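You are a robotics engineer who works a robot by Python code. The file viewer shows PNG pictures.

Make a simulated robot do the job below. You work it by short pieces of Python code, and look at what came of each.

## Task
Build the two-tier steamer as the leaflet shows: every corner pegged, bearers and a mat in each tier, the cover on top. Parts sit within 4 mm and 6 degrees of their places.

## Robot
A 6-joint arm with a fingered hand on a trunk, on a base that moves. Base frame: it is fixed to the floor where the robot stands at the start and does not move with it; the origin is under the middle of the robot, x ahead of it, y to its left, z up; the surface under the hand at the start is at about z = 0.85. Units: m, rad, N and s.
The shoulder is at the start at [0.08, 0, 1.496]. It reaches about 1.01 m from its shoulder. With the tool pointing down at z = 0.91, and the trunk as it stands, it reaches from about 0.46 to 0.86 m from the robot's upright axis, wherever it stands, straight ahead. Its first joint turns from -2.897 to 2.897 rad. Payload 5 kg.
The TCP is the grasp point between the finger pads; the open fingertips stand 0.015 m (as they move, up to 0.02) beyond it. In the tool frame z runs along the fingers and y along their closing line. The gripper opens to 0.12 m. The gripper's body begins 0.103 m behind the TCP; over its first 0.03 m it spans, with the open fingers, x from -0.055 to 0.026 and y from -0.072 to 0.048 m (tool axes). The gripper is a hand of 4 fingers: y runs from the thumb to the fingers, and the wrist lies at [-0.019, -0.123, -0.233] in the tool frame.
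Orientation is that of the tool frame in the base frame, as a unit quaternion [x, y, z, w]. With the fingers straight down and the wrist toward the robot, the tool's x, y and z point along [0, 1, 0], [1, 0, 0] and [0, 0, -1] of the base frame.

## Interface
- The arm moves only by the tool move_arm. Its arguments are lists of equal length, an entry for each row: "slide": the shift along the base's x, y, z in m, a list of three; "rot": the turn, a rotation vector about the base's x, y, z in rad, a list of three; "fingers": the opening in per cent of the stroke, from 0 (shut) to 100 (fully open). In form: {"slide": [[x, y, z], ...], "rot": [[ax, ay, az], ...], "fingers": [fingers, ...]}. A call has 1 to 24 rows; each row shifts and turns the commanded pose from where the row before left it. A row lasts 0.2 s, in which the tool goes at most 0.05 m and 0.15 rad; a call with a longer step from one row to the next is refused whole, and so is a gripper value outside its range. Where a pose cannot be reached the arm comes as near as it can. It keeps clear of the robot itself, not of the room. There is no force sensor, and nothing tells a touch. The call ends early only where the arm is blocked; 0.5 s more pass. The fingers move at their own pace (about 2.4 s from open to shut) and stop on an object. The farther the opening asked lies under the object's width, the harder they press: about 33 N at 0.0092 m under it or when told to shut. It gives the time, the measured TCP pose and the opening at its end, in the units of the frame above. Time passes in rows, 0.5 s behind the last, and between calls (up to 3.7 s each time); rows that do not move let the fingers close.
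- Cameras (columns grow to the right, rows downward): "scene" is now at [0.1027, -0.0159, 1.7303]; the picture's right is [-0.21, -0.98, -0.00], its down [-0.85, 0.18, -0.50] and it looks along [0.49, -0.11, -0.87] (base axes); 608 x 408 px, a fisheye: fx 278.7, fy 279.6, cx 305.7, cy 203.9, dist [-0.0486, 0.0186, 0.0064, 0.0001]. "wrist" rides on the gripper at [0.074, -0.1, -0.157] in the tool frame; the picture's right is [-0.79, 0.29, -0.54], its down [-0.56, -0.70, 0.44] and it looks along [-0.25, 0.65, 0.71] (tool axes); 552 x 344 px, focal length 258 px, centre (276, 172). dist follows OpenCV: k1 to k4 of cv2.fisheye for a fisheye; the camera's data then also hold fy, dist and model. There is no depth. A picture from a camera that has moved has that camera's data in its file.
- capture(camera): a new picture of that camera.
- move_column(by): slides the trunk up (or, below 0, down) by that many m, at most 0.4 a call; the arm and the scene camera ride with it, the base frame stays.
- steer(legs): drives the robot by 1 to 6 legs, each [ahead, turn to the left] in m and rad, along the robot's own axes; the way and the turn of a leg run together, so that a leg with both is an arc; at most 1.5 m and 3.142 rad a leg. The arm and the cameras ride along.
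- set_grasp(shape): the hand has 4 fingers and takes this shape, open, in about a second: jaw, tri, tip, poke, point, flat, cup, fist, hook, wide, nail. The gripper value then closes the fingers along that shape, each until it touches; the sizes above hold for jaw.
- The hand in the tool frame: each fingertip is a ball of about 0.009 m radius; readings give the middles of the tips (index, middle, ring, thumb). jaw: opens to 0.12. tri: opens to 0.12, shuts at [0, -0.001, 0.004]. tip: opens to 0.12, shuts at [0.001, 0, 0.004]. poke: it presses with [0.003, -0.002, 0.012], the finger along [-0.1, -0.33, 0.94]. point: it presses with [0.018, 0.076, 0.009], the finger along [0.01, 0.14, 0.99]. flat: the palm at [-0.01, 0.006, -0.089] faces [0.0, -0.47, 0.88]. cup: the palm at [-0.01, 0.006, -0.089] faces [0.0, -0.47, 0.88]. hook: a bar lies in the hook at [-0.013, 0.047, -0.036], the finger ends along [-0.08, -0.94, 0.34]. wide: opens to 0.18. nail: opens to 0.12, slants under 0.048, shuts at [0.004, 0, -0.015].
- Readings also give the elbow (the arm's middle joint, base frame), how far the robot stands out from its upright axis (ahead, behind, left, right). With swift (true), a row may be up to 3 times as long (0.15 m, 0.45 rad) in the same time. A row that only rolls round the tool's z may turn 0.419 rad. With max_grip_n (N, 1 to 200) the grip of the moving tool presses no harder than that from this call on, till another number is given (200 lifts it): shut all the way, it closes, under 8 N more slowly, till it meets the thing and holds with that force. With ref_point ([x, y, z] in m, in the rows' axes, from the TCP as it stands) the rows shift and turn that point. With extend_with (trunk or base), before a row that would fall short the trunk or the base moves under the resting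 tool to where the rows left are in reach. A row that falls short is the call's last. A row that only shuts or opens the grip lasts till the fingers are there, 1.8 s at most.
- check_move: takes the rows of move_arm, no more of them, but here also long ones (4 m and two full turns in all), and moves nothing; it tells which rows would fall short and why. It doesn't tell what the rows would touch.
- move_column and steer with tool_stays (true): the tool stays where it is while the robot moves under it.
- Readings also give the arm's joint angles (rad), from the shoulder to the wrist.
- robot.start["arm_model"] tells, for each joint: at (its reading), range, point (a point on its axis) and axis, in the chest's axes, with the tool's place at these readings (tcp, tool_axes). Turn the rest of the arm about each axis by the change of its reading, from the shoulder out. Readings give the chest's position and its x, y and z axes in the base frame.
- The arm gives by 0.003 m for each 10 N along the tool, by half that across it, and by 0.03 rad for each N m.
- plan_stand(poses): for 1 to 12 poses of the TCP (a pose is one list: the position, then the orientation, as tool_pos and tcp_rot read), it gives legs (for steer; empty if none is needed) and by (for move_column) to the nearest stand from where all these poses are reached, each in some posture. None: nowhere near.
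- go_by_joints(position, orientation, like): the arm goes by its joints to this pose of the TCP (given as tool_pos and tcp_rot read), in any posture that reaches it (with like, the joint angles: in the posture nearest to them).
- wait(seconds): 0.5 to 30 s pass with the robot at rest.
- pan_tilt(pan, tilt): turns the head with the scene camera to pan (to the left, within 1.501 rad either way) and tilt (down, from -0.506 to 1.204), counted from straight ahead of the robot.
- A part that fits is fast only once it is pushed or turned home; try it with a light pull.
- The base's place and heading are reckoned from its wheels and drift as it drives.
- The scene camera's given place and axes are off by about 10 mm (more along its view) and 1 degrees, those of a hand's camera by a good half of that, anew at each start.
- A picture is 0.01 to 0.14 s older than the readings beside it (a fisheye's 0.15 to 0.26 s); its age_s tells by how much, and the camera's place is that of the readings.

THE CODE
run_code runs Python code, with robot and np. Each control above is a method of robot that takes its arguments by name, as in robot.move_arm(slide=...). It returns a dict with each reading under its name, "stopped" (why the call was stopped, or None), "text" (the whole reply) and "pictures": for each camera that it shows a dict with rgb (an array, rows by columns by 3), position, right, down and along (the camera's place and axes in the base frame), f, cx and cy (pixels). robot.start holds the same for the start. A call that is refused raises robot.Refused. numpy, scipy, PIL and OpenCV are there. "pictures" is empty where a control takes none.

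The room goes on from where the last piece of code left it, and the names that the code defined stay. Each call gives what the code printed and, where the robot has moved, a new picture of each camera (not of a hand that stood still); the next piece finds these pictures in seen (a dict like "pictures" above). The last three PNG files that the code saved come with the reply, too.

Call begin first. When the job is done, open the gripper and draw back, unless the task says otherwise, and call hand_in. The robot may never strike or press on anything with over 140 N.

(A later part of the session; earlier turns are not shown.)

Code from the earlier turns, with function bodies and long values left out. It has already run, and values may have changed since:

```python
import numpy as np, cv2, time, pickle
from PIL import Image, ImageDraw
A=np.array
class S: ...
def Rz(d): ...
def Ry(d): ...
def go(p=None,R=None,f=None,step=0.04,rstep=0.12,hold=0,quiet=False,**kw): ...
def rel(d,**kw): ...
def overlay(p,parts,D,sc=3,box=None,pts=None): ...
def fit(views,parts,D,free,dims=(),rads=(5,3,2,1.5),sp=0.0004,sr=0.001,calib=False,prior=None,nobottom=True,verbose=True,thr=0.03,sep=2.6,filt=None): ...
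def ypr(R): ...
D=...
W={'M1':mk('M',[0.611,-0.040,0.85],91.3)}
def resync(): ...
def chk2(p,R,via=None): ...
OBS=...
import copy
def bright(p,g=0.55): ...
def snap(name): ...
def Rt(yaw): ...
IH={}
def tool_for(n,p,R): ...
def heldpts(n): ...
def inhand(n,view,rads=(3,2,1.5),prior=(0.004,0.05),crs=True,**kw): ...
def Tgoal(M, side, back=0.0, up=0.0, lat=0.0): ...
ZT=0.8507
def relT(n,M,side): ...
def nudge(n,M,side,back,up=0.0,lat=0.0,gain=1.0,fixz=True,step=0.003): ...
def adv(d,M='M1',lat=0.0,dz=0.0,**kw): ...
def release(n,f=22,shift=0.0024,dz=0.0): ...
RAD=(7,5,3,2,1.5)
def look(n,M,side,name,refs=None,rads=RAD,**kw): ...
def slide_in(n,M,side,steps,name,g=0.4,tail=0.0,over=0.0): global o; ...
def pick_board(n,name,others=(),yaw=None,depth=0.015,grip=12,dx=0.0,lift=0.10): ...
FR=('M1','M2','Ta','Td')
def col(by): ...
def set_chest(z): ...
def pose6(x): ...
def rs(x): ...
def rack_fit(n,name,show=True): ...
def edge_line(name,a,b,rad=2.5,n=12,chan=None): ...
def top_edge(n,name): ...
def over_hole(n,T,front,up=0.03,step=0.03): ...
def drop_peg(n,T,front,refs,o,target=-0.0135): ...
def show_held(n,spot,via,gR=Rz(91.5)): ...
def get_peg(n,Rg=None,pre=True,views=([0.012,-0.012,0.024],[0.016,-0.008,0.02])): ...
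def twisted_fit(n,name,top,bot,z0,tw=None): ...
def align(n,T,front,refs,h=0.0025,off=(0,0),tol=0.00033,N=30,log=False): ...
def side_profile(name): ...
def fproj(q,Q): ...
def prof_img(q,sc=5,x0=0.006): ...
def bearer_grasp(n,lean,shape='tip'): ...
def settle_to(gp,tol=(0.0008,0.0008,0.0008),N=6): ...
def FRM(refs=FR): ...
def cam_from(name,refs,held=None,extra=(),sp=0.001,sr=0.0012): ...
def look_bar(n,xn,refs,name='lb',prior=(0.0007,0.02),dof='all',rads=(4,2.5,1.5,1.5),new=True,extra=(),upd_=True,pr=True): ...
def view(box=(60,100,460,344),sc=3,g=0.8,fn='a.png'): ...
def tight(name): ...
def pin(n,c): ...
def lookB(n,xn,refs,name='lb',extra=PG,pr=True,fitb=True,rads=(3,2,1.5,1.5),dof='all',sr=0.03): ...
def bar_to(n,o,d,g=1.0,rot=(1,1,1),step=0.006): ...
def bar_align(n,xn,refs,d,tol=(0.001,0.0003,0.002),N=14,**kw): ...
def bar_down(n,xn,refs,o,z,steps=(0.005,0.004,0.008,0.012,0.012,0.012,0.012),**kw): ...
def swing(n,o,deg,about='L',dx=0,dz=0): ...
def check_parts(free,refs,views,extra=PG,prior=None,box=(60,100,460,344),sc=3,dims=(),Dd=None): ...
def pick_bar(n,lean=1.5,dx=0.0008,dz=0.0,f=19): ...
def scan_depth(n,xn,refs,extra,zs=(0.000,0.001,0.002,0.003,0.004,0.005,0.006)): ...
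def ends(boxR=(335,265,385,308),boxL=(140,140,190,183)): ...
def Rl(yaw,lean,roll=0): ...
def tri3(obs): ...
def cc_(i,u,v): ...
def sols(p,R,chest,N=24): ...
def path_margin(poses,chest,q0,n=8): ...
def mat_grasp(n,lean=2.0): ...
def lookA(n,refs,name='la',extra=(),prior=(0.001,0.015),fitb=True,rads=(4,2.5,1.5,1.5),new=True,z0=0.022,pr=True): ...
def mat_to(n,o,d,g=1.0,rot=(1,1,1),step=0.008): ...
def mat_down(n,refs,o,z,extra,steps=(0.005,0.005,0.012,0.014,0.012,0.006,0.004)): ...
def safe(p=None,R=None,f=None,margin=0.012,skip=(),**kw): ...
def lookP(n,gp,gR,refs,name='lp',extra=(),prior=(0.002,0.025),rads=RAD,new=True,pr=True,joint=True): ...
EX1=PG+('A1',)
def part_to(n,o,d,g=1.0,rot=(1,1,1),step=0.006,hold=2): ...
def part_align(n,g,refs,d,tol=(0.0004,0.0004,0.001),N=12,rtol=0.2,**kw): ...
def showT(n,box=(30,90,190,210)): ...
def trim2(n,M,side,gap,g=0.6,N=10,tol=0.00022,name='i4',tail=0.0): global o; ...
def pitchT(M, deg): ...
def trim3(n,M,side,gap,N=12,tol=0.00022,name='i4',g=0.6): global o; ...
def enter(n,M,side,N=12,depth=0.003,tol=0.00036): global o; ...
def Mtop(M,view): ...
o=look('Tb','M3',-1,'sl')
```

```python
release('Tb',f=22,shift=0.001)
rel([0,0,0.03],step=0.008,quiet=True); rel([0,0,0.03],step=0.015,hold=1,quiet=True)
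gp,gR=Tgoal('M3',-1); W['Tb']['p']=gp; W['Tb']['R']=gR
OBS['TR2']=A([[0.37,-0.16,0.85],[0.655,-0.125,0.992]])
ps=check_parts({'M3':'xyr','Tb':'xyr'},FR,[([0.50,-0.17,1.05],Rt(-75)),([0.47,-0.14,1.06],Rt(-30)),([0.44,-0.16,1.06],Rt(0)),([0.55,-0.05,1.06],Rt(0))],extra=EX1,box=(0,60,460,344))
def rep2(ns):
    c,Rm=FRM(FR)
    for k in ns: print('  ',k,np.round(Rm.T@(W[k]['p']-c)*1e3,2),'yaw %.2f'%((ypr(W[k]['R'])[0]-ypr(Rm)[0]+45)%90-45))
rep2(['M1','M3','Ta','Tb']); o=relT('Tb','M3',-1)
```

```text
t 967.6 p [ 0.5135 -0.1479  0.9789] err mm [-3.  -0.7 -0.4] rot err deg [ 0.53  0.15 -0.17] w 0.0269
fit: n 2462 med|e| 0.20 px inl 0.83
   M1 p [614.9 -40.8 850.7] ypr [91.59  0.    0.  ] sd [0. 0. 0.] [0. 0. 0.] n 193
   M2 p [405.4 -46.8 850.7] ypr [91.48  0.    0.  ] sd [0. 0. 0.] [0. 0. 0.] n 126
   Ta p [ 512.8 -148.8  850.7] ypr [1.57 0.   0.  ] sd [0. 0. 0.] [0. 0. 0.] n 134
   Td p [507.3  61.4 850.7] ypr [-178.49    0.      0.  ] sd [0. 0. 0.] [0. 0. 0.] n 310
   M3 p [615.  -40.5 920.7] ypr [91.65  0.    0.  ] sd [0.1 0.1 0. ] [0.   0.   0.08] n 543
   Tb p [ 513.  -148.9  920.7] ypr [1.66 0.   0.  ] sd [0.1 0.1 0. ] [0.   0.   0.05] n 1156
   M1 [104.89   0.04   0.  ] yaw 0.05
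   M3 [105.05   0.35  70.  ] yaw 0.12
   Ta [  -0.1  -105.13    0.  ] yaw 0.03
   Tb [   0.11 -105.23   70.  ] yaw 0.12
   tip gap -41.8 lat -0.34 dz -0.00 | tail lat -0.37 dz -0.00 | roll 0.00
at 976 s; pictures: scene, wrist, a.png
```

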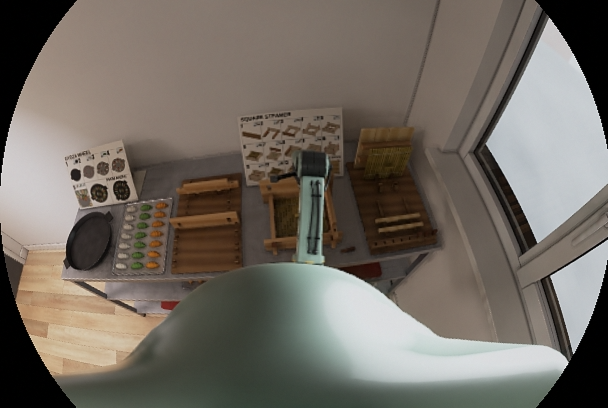

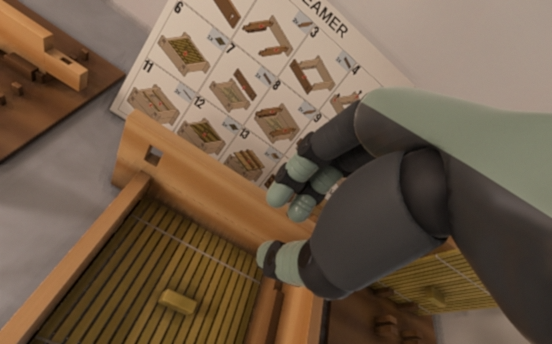

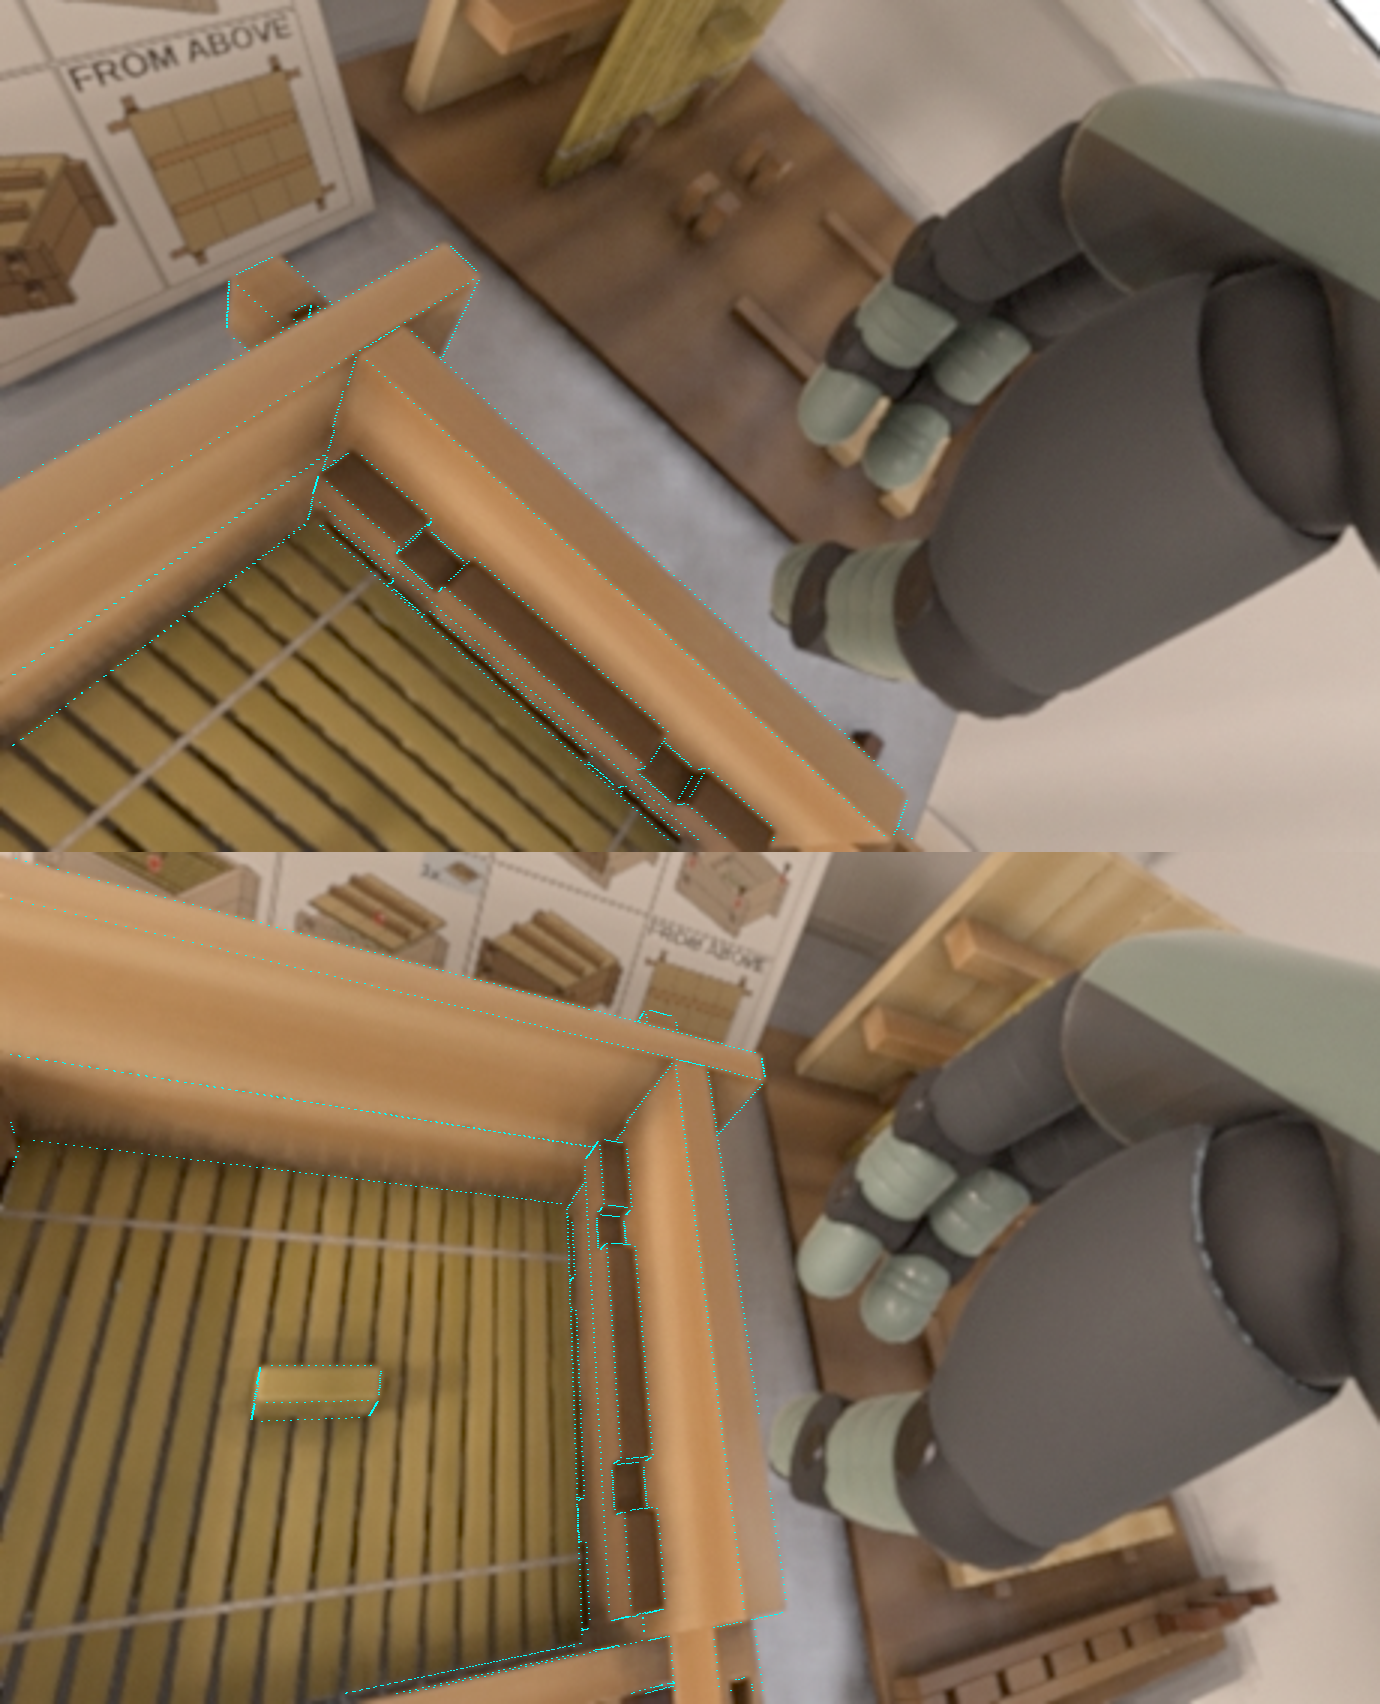

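```python
safe(A([0.55,0.22,1.07]),Rt(0),hold=1,quiet=True); set_chest(1.45); go(hold=1,quiet=True); safe(A([0.60,0.28,1.06]),Rt(0),hold=1,quiet=True); set_chest(1.34); go(hold=2); col(-0.004); go(hold=2); resync()
OBS['lrack']=A([[0.505,0.19,0.85],[0.695,0.485,0.932]])
q=pick_board('Tc','ptc',others=(),lift=0.11)
Image.fromarray(overlay(bright(q,0.8),{k:W[k] for k in ('M4','Tc')},D,2,(0,0,552,344))).save('a.png')
```

```text
chest [-0.1199, 0.0003, 1.453] elbow [0.1565, 0.0876, 1.1023]
t 980.3 p [0.5472 0.2213 1.0714] err mm [-2.8  1.3  1.4] rot err deg [0.24 0.33 0.01] w 0.0269
chest [-0.1189, 0.0003, 1.3403] elbow [0.2313, 0.1385, 1.0649]
t 984.4 p [0.5971 0.2793 1.0624] err mm [-2.9 -0.7  2.4] rot err deg [-0.08  0.   -0.16] w 0.0269
t 985.1 p [0.597  0.2792 1.0622] err mm [-0.3  0.8  0.7] rot err deg [-0.06  0.02  0.02] w 0.0269
t 986.5 p [0.5983 0.2794 1.0571] err mm [ 1.   1.  -0.4] rot err deg [0.1  0.02 0.02] w 0.0269
fit: n 398 med|e| 0.28 px inl 0.71
   Tc p [682.9 339.5 861. ] ypr [91.35  0.    0.  ] sd [0.3 0.3 0. ] [0.   0.   0.07] n 398
t 989.8 p [0.6822 0.3397 0.9207] err mm [-1.3  0.2  0.7] rot err deg [0.03 0.16 0.19] w 0.0257
t 991.7 p [0.6819 0.3402 0.9204] err mm [-1.6  0.7  0.4] rot err deg [-0.05  0.08  0.18] w 0.0102
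[ 0.0111  0.0119  0.0049 -0.0108  0.0129  0.0051  0.0003 -0.0161  0.0031]
fit: n 416 med|e| 0.20 px inl 0.67
   Tc p [681.7 340.  861.7] ypr [91.61  0.01  0.6 ] sd [0.1 0.1 0.2] [0.1  0.2  0.06] n 416
   in hand [-0.2 -3.6 57.8] [89.9   0.02  3.57]
t 994.3 p [0.6834 0.3376 1.0308] err mm [-0.1 -1.9  0.8] rot err deg [0.03 0.   0.27] w 0.0104
fit: n 433 med|e| 0.24 px inl 0.85
   Tc p [684.1 338.3 973.2] ypr [91.6  -0.45  0.2 ] sd [0.1 0.1 0.2] [0.1  0.19 0.06] n 433
   in hand [ 0.3 -3.3 57.6] [89.75 -0.42  3.28]
at 994 s; pictures: scene, wrist, a.png
```

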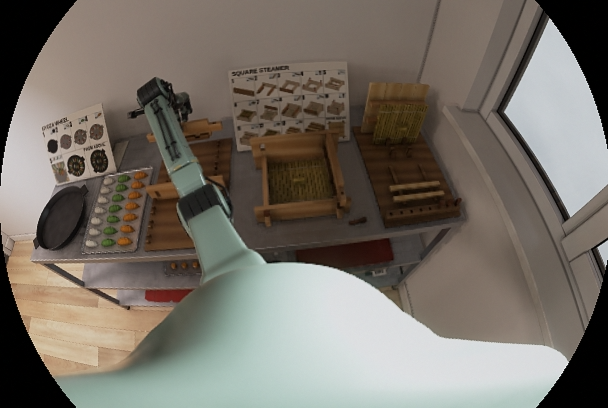

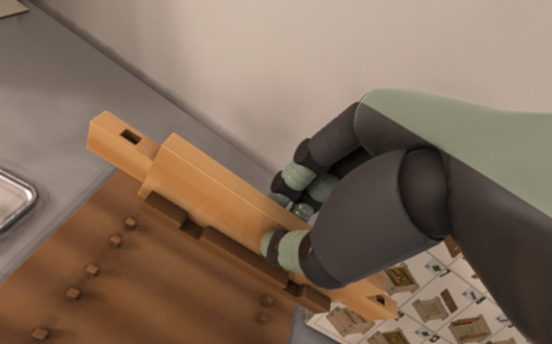

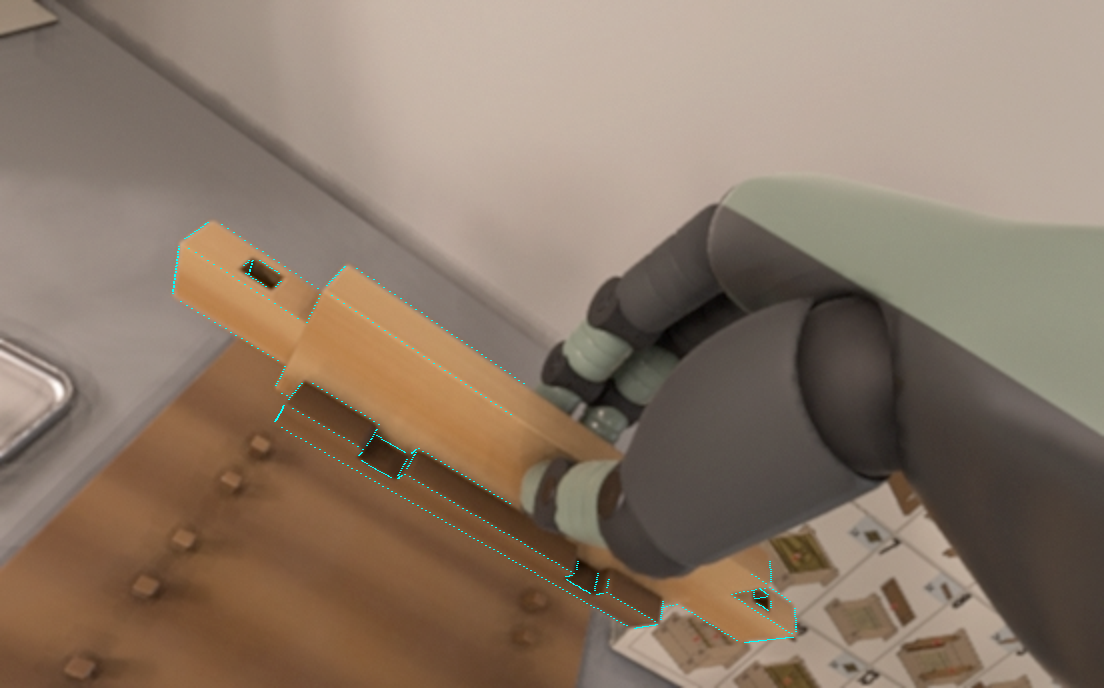

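```python
col(0.045)
OBS['lrack']=A([[0.505,0.19,0.85],[0.535,0.485,0.932]]); OBS['lplate']=A([[0.35,0.19,0.85],[0.78,0.485,0.878]])
safe(A([0.56,0.25,1.075]),step=0.03,quiet=True,hold=1)
set_chest(1.50); go(hold=2,quiet=True)
safe(A([0.52,0.17,1.075]),Rt(45),step=0.03,rstep=0.09,quiet=True)
gTc=(A([0.51,0.138,ZT]),Rz(181.5))
tp,tR=tool_for('Tc',gTc[0],gTc[1])
safe(tp+[0,0.005,0.16],tR,step=0.03,rstep=0.09,hold=1,quiet=True); col(-0.004); go(hold=2,quiet=True); resync()
safe(tp+[0,0,0.012],tR,step=0.02,hold=2,margin=0.005)
snap('fl0'); tight('fl0'); q=inhand('Tc','fl0')
Image.fromarray(overlay(bright(q,0.8),{k:W[k] for k in FR+('M3','M4','Tc')},D,2,(0,0,552,344))).save('a.png')
```

```text
chest [-0.1206, 0.0002, 1.5005] elbow [0.1484, 0.0913, 1.149]
t 1000.2 p [0.5598 0.2463 1.0765] err mm [-0.2 -3.7  1.5] rot err deg [-0.21  0.08  0.1 ] w 0.0091
t 1009.1 p [0.5096 0.1374 0.9173] err mm [-0.3 -0.6 -3.1] rot err deg [-0.08  0.16 -0.13] w 0.0091
fit: n 414 med|e| 0.24 px inl 0.88
   Tc p [511.1 138.3 858.9] ypr [-178.85    1.03   -0.68] sd [0.1 0.1 0.2] [0.17 0.1  0.07] n 414
   in hand [-0.9 -2.9 58.2] [89.61  0.73  2.6 ]
at 1009 s; pictures: scene, wrist, a.png
```

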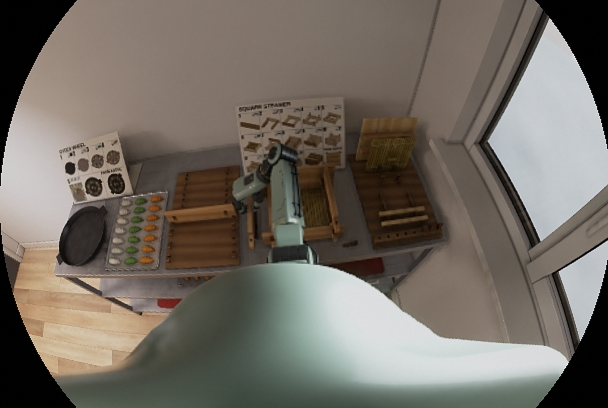

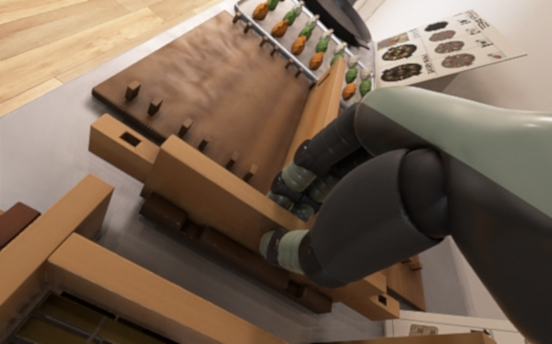

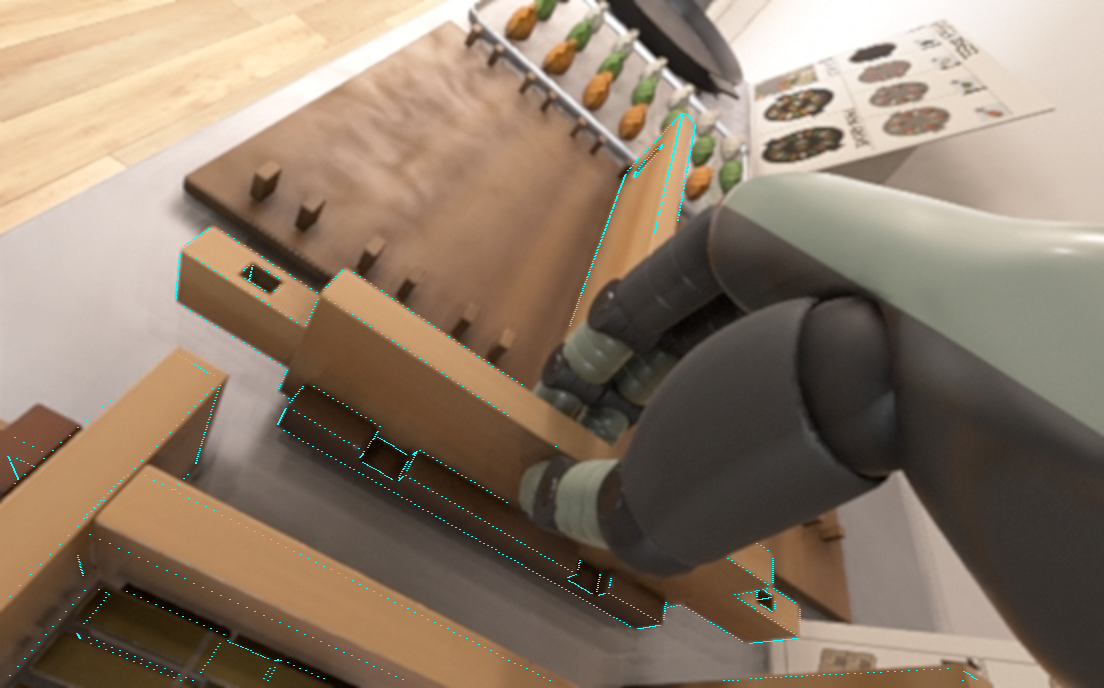

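```python
EX2=EX1+('M3','Tb')
o=lookP('Tc',*gTc,FR,extra=EX2)
part_to('Tc',o,[o['d'][0],o['d'][1],0.003],rot=(1,1,0)); o=lookP('Tc',*gTc,FR,extra=EX2)
col(-(o['d'][2]+0.0005)); o=lookP('Tc',*gTc,FR,extra=EX2)
if abs(o['d'][2])<0.0012 and abs(o['a'][0])<1.5:
    release('Tc',f=22,shift=0.001); col(0.035); rel([0,0,0.10],step=0.02,quiet=True)
    W['Tc']['R']=Rz(ypr(W['Tc']['R'])[0]); W['Tc']['p'][2]=ZT; OBS['Tc']=A([[0.37,0.118,0.85],[0.65,0.148,0.921]])
    set_chest(1.555); go(hold=1,quiet=True)
    safe(A([0.52,0.14,1.05]),Rt(0),hold=1,quiet=True)
    safe(A([0.515,0.125,0.99]),Rt(-88.5),f=21,hold=2,margin=0.006); print(S.r['joint angles'])
    snap('fl1'); q,Wr=cam_from('fl1',FR+('M3',),None,EX1+('Tb','Tc')); fit([q],Wr,D,{'Tc':'xyr'},rads=RAD,sp=1e-6,sr=1e-6); print(q['dv'])
    Image.fromarray(overlay(bright(q,0.8),Wr,D,2,(0,0,552,344))).save('a.png')
```

```text
lp med 0.20/0.23 409 d [ 0.26 -2.13  8.09] rot xyz [ 0.66 -1.04 -0.34] in hand [-0.9 -2.8 58.2] dcam [-0.8 -2.3 -0.1]
   lp med 0.23/0.22 401 d [-0.77 -1.28  4.89] rot xyz [-0.07 -0.13 -0.04] in hand [-0.9 -2.8 58.2] dcam [-0.7 -1.6 -0.1]
   lp med 0.20/0.27 428 d [-0.56 -1.48  0.16] rot xyz [-0.26 -0.15 -0.1 ] in hand [-0.8 -3.  58.2] dcam [-0.4 -1.7 -0.7]
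t 1012.5 p [0.5096 0.1387 0.9102] err mm [-1.3  1.   0.3] rot err deg [-0.1   0.04  0.24] w 0.0262
chest [-0.1191, 0.0002, 1.5566] elbow [0.1972, 0.0034, 1.2218]
t 1016.6 p [0.5092 0.1382 1.0453] err mm [-1.7  0.5  0.4] rot err deg [-0.1   0.04  0.24] w 0.0263
t 1023.2 p [0.5148 0.1237 0.9915] err mm [-0.2 -1.3  1.5] rot err deg [-0.32 -0.31 -0.12] w 0.025
[-0.452, 0.562, 0.0, 1.08, -0.672, -1.897, 1.866]
fit: n 254 med|e| 0.15 px inl 0.92
   Tc p [508.5 136.7 850.7] ypr [-178.34    0.      0.  ] sd [0.1 0.1 0. ] [0.   0.   0.04] n 254
[ 0.0003  0.0005 -0.0002 -0.0003  0.0001 -0.0011]
at 1023 s; pictures: scene, wrist, a.png
```

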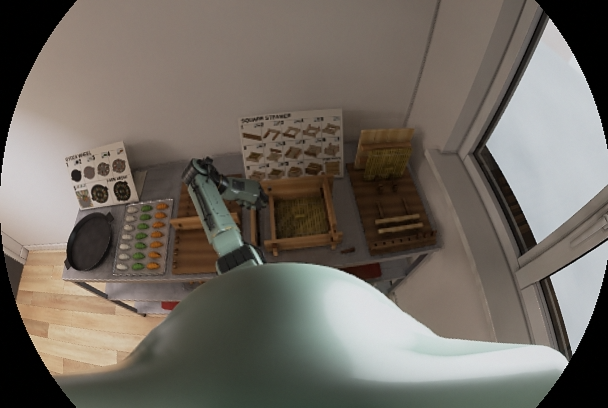

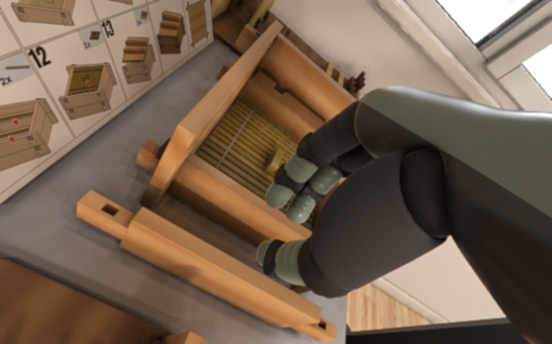

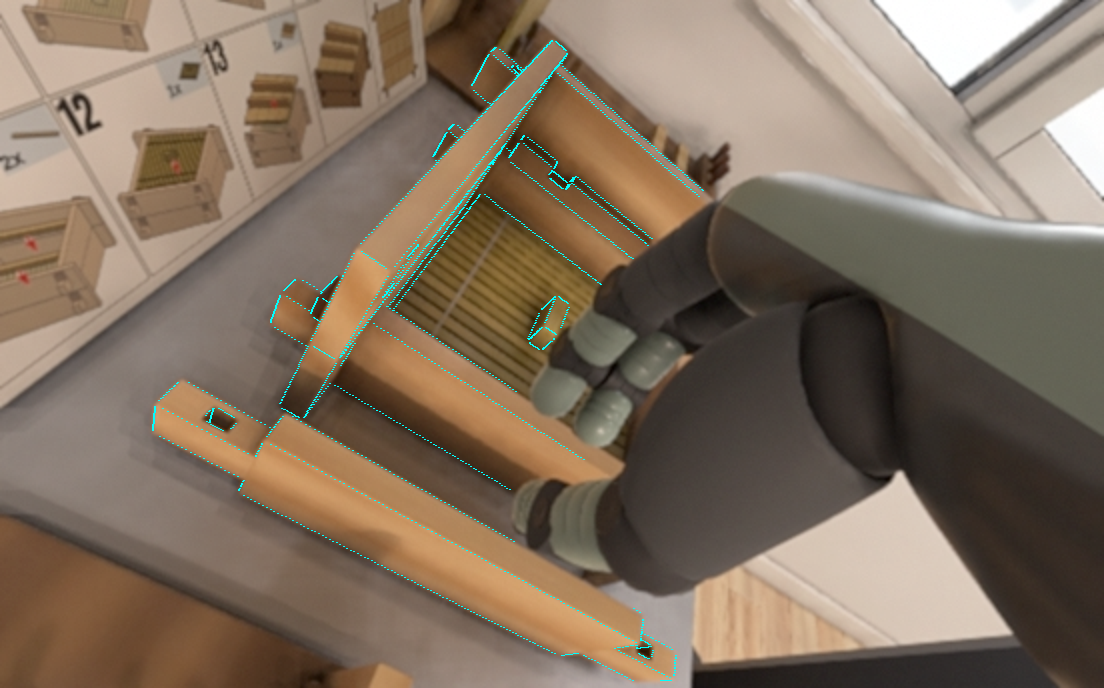

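```python
y=ypr(W['Tc']['R'])[0]-270+360 if ypr(W['Tc']['R'])[0]<0 else ypr(W['Tc']['R'])[0]-270
print(y); Rg=Rz(y+90)@Ry(-8)@Rz(-90)@Rt(0)
gp=W['Tc']['p']+[0,0,0.054]-Rg@A([0,-0.001,0.004])
safe(gp+[0,0,0.04],Rg,f=21,hold=2,quiet=True,margin=0.004,skip=('Tc',),max_grip_n=12)
snap('fl2'); q,Wr=cam_from('fl2',FR+('M3','Tc'),None,EX1+('Tb',)); e=S.tp-(gp+[0,0,0.04]); print(e)
go(S.cp-e-[0,0,0.004],hold=2,quiet=True); snap('fl2'); q,Wr=cam_from('fl2',FR+('M3','Tc'),None,EX1+('Tb',)); e=S.tp-gp; print(e)
col(-e[2]); snap('fl2'); q,Wr=cam_from('fl2',FR+('M3','Tc'),None,EX1+('Tb',)); print(S.tp-gp)
go(f=0,max_grip_n=12,hold=3); print(S.ft[[0,1,3]].ravel()); snap('fl3'); q,Wr=cam_from('fl3',FR+('M3',),None,EX1+('Tb','Tc'))
IH['Tc']=(S.tR.T@(W['Tc']['p']-S.tp),S.tR.T@W['Tc']['R'])
col(0.02); col(0.02); OBS.pop('Tc'); S.held=heldpts('Tc')
rel([0,0,0.045],step=0.012,hold=2)
gT=Tgoal('M3',1); o=lookP('Tc',*gT,FR+('M3',),extra=EX1+('Tb',)); view((0,40,480,344)); print(S.r['joint angles'],S.r['chest position'])
```

```text
-88.33601499713222
[0.0023 0.0005 0.0004]
[0.0001 0.0001 0.0376]
[ 0.0003  0.0004 -0.0003]
t 1027.9 p [0.5062 0.1363 0.91  ] err mm [0.5 0.9 3.3] rot err deg [-0.1   0.01 -0.08] w 0.0077
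[ 0.0107  0.0108  0.0049 -0.012   0.0118  0.0057  0.0005 -0.0156  0.0037]
t 1031.0 p [0.5077 0.1359 0.9931] err mm [2.  0.5 1.4] rot err deg [ 0.02 -0.11 -0.07] w 0.0076
   lp med 0.15/0.11 298 d [ 3.51 74.87 14.81] rot xyz [0.03 0.1  0.69] in hand [-7.7 -3.6 56.7] dcam [ 0.1 -0.7  0.2]
[-0.497, 0.469, 0.0, 1.216, -0.703, -1.857, 1.946] [-0.1192, 0.0006, 1.5587]
at 1031 s; pictures: scene, wrist, a.png
```

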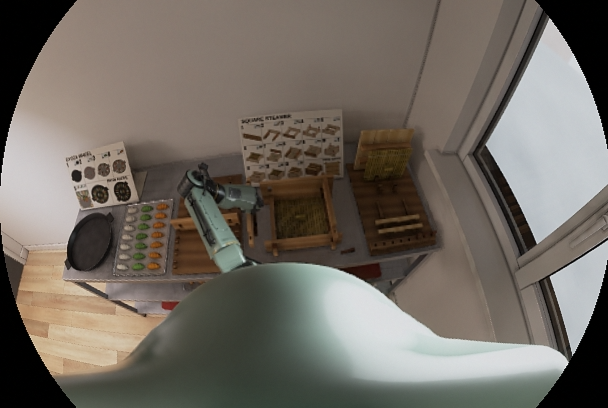

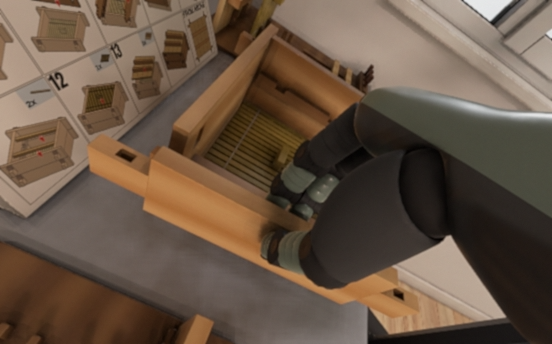

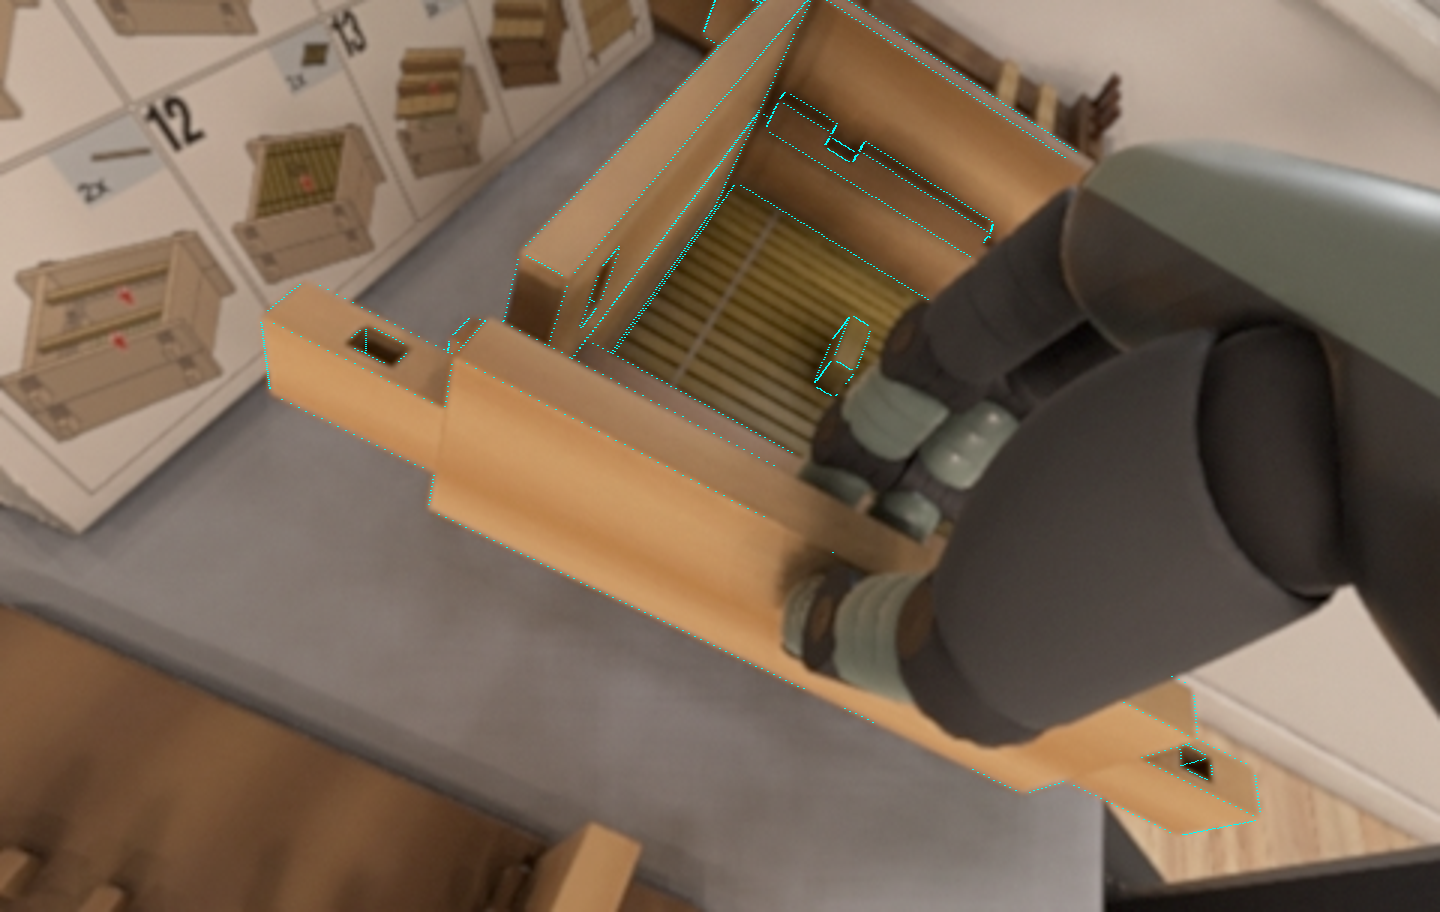

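```python
part_to('Tc',o,[-0.054,0.075,0.012],step=0.015); o=lookP('Tc',*gT,FR+('M3',),extra=EX1+('Tb',))
tp,tR=tool_for('Tc',*Tgoal('M3',1,0.054,0.010)); print(chk2(S.cp+[0,-0.075,0],S.cR))
part_to('Tc',o,[-0.054,0.0,0.010],step=0.015); print(S.r['joint angles'],S.r['stopped'])
REFS=('Td','M1','M2','Tb')
o=look('Tc','M3',1,'i0')
nudge('Tc','M3',1,0.048,up=0.003); o=look('Tc','M3',1,'i1')
nudge('Tc','M3',1,0.046,up=0.0025,gain=0.7); o=look('Tc','M3',1,'i2')
showT('Tc',(30,80,190,200))
```

```text
lp med 0.23/0.12 288 d [-54.22  76.52  13.78] rot xyz [-0.08  0.06  0.29] in hand [-7.8 -3.7 56.5] dcam [ 0.1 -0.1 -0.4]
every row is in reach
[-0.41, 0.253, 0.0, 1.536, -0.73, -1.89, 1.82] None
   i0 med 0.23 dcam [ 0.9 -0.3 -1.6] tool-cmd [ 2.9 -0.4  2.3] in hand [-7.7 -3.3 56.6] [-88.49  -8.26  -2.65]
   tip gap 11.5 lat -1.94 dz 8.79 | tail lat -2.28 dz 10.31 | roll 0.57
   i1 med 0.24 dcam [ 0.5 -0.3 -0.9] tool-cmd [ 1.9 -0.3  0.8] in hand [-7.7 -3.2 56.6] [-88.49  -8.28  -2.57]
   tip gap 6.8 lat 0.23 dz 2.04 | tail lat -0.18 dz 0.85 | roll 0.29
   i2 med 0.22 dcam [ 0.8 -0.3 -0.6] tool-cmd [ 2.3 -0.5  1.3] in hand [-7.7 -3.4 56.6] [-88.48  -8.28  -2.76]
   tip gap 4.5 lat -0.05 dz 3.09 | tail lat -0.49 dz 2.23 | roll 0.11
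at 1036 s; pictures: scene, wrist, a.png
```

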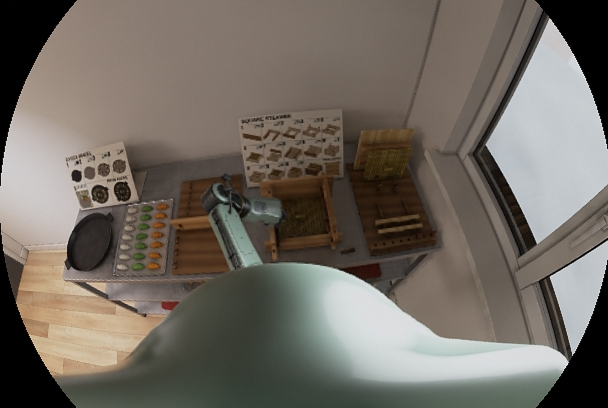

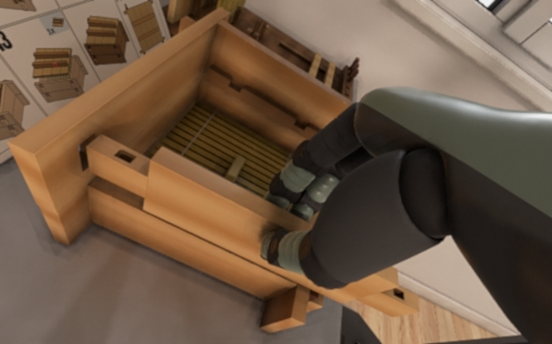

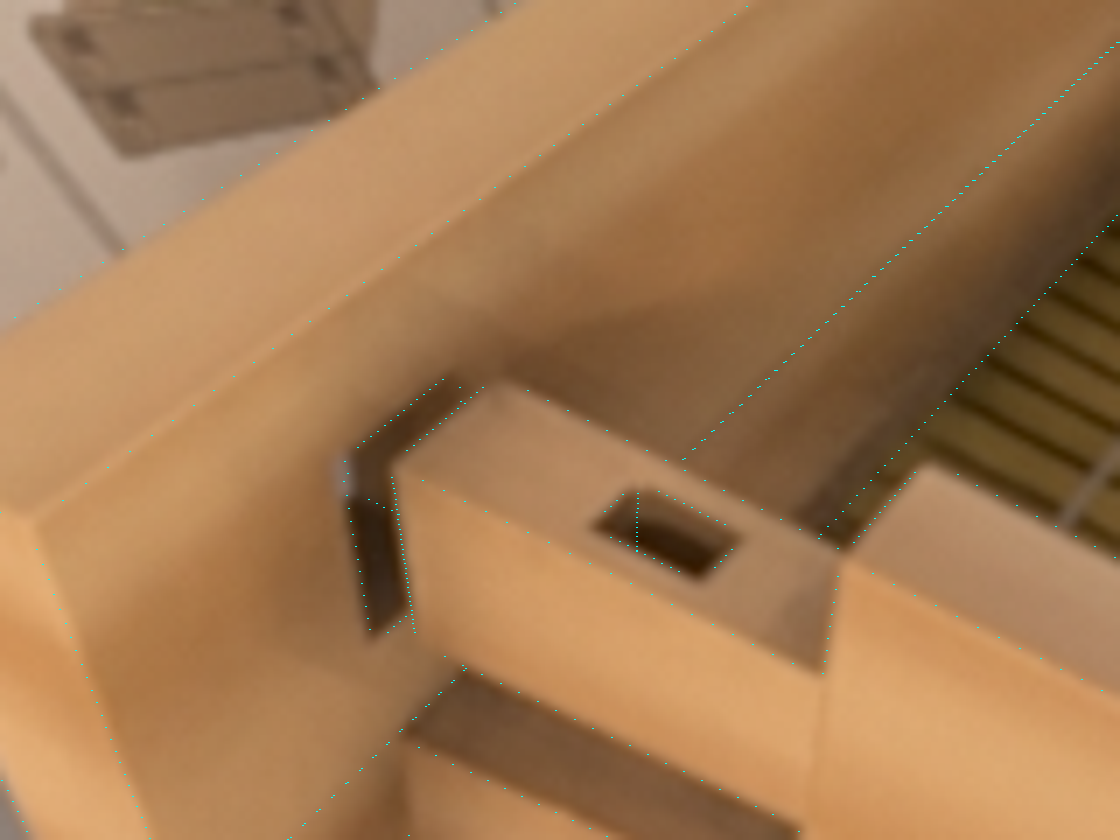

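```python
pitchT('M3',0.25); o=look('Tc','M3',1,'i2')
col(-((o['dz']+o['tdz'])/2+0.0004)); o=look('Tc','M3',1,'i3')
print(trim3('Tc','M3',1,0.0022))
showT('Tc',(30,80,190,200))
```

```text
i2 med 0.22 dcam [ 0.2 -0.5 -1.1] tool-cmd [ 2.4 -0.4  1.5] in hand [-7.7 -3.4 56.6] [-88.49  -8.3   -2.74]
   tip gap 4.6 lat 0.08 dz 2.16 | tail lat -0.30 dz 3.58 | roll 0.03
   i3 med 0.24 dcam [ 0.3 -1.  -1.7] tool-cmd [ 2.4 -0.5  1.2] in hand [-7.4 -3.4 56.4] [-88.47  -7.93  -2.69]
   tip gap 4.5 lat 0.01 dz -0.51 | tail lat -0.43 dz -0.47 | roll 0.12
   i4 med 0.23 dcam [ 0.4 -1.  -1.5] tool-cmd [ 1.3 -0.3  1. ] in hand [-7.4 -3.4 56.5] [-88.49  -8.01  -2.68]
   tip gap 4.4 lat -0.03 dz -0.64 | tail lat -0.37 dz -0.37 | roll 0.13
   i4 med 0.25 dcam [ 0.3 -0.9 -1.5] tool-cmd [ 0.1 -0.1  1.3] in hand [-7.6 -3.4 56.5] [-88.5   -8.16  -2.68]
   tip gap 4.5 lat -0.01 dz -0.69 | tail lat -0.27 dz 0.38 | roll 0.12
   i4 med 0.22 dcam [ 0.5 -0.1 -0.9] tool-cmd [ 0.9 -0.2  1. ] in hand [-7.4 -3.4 56.6] [-88.48  -7.98  -2.66]
   tip gap 2.5 lat -0.15 dz -0.47 | tail lat -0.55 dz -0.35 | roll 0.13
True
at 1038 s; pictures: scene, wrist, a.png
```

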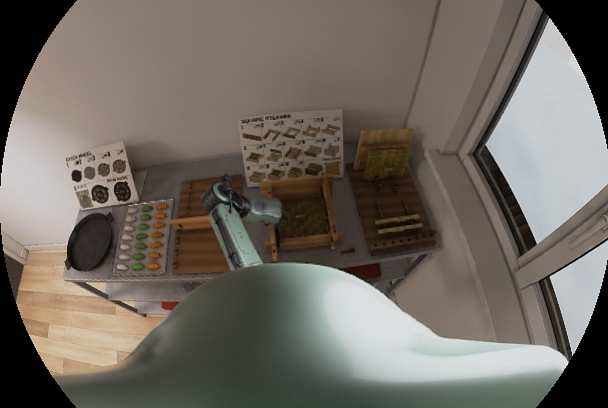

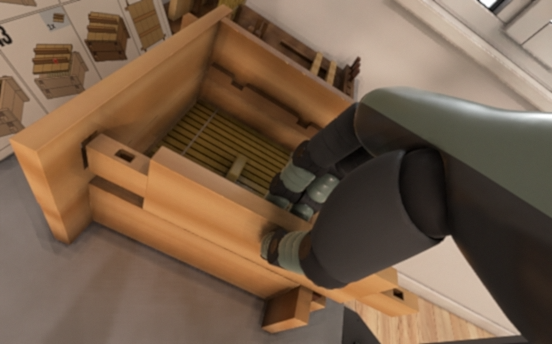

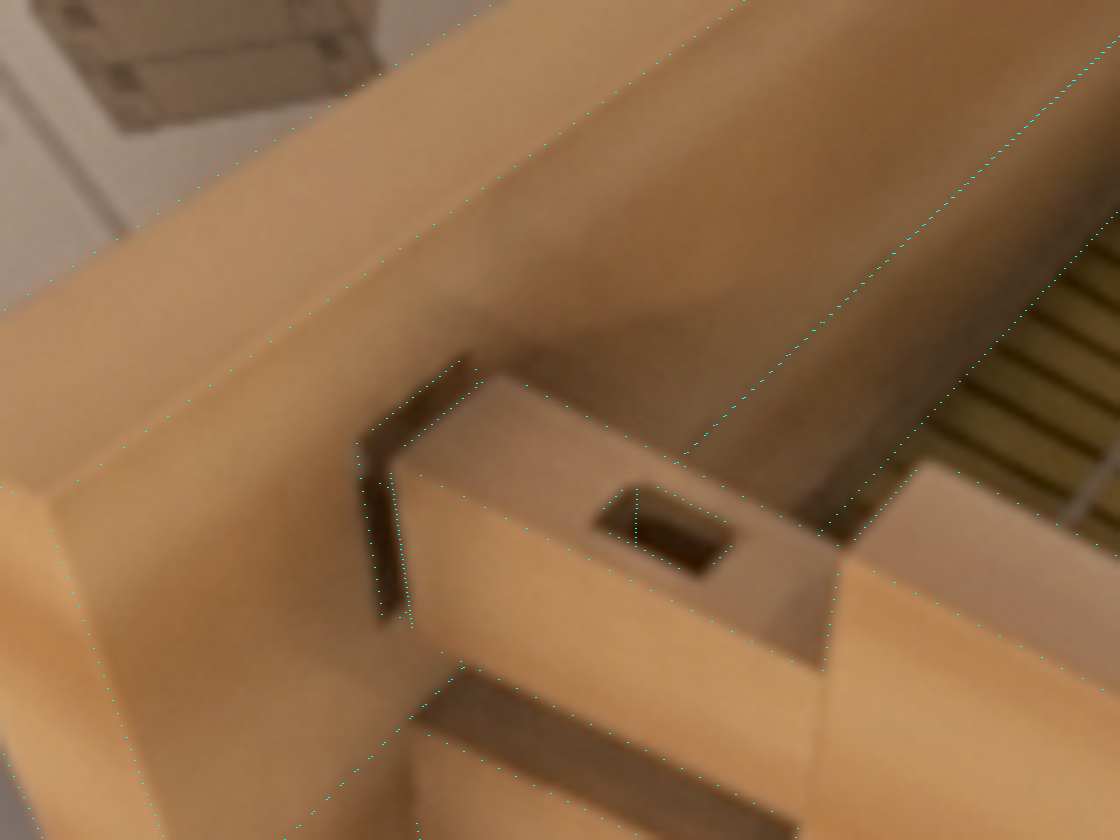

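```python
ok=enter('Tc','M3',1); print(ok)
if ok: q=slide_in('Tc','M3',1,[0.003,0.003,0.003,0.004,0.004,0.004],'sl',g=0.4)
showT('Tc',(10,60,210,210))
```

```text
en med 0.22 dcam [-0.2 -0.4 -0.1] tool-cmd [ 1.6 -0.3  1. ] in hand [-7.5 -3.5 56.6] [-88.75  -7.99  -2.94]
   tip gap 0.1 lat -1.11 dz -0.42 | tail lat 0.00 dz -0.45 | roll -0.22
    M3 now [ 0.5 -0.3  0. ] [ 0.04  0.01 -0.29]
   en med 0.22 dcam [-0.1 -0.4 -0.3] tool-cmd [ 2.4 -0.8  0.9] in hand [-7.4 -3.5 56.8] [-88.89  -8.13  -3.12]
   tip gap -0.2 lat -1.59 dz -1.00 | tail lat 0.07 dz -0.54 | roll -0.40
    M3 now [ 0.4 -0.2  0. ] [ 0.1   0.01 -0.34]
   en med 0.22 dcam [ 1.  -0.8 -1.2] tool-cmd [ 2.1 -0.4  1.5] in hand [-7.5 -3.4 56.6] [-89.01  -8.02  -2.84]
   tip gap 1.0 lat -0.62 dz 0.07 | tail lat 1.45 dz 0.03 | roll -0.16
    M3 now [ 0.5 -0.2  0. ] [ 0.07  0.01 -0.33]
   en med 0.21 dcam [ 0.2 -1.1 -1.7] tool-cmd [ 1.7 -0.7  2.5] in hand [-7.4 -3.4 56.6] [-89.03  -8.06  -2.86]
   tip gap 1.3 lat -0.66 dz 1.03 | tail lat 1.75 dz 1.13 | roll -0.25
    M3 now [ 0.9 -0.5  0. ] [ 0.01  0.02 -0.58]
back board moved
False
at 1041 s; pictures: scene, wrist, a.png
```

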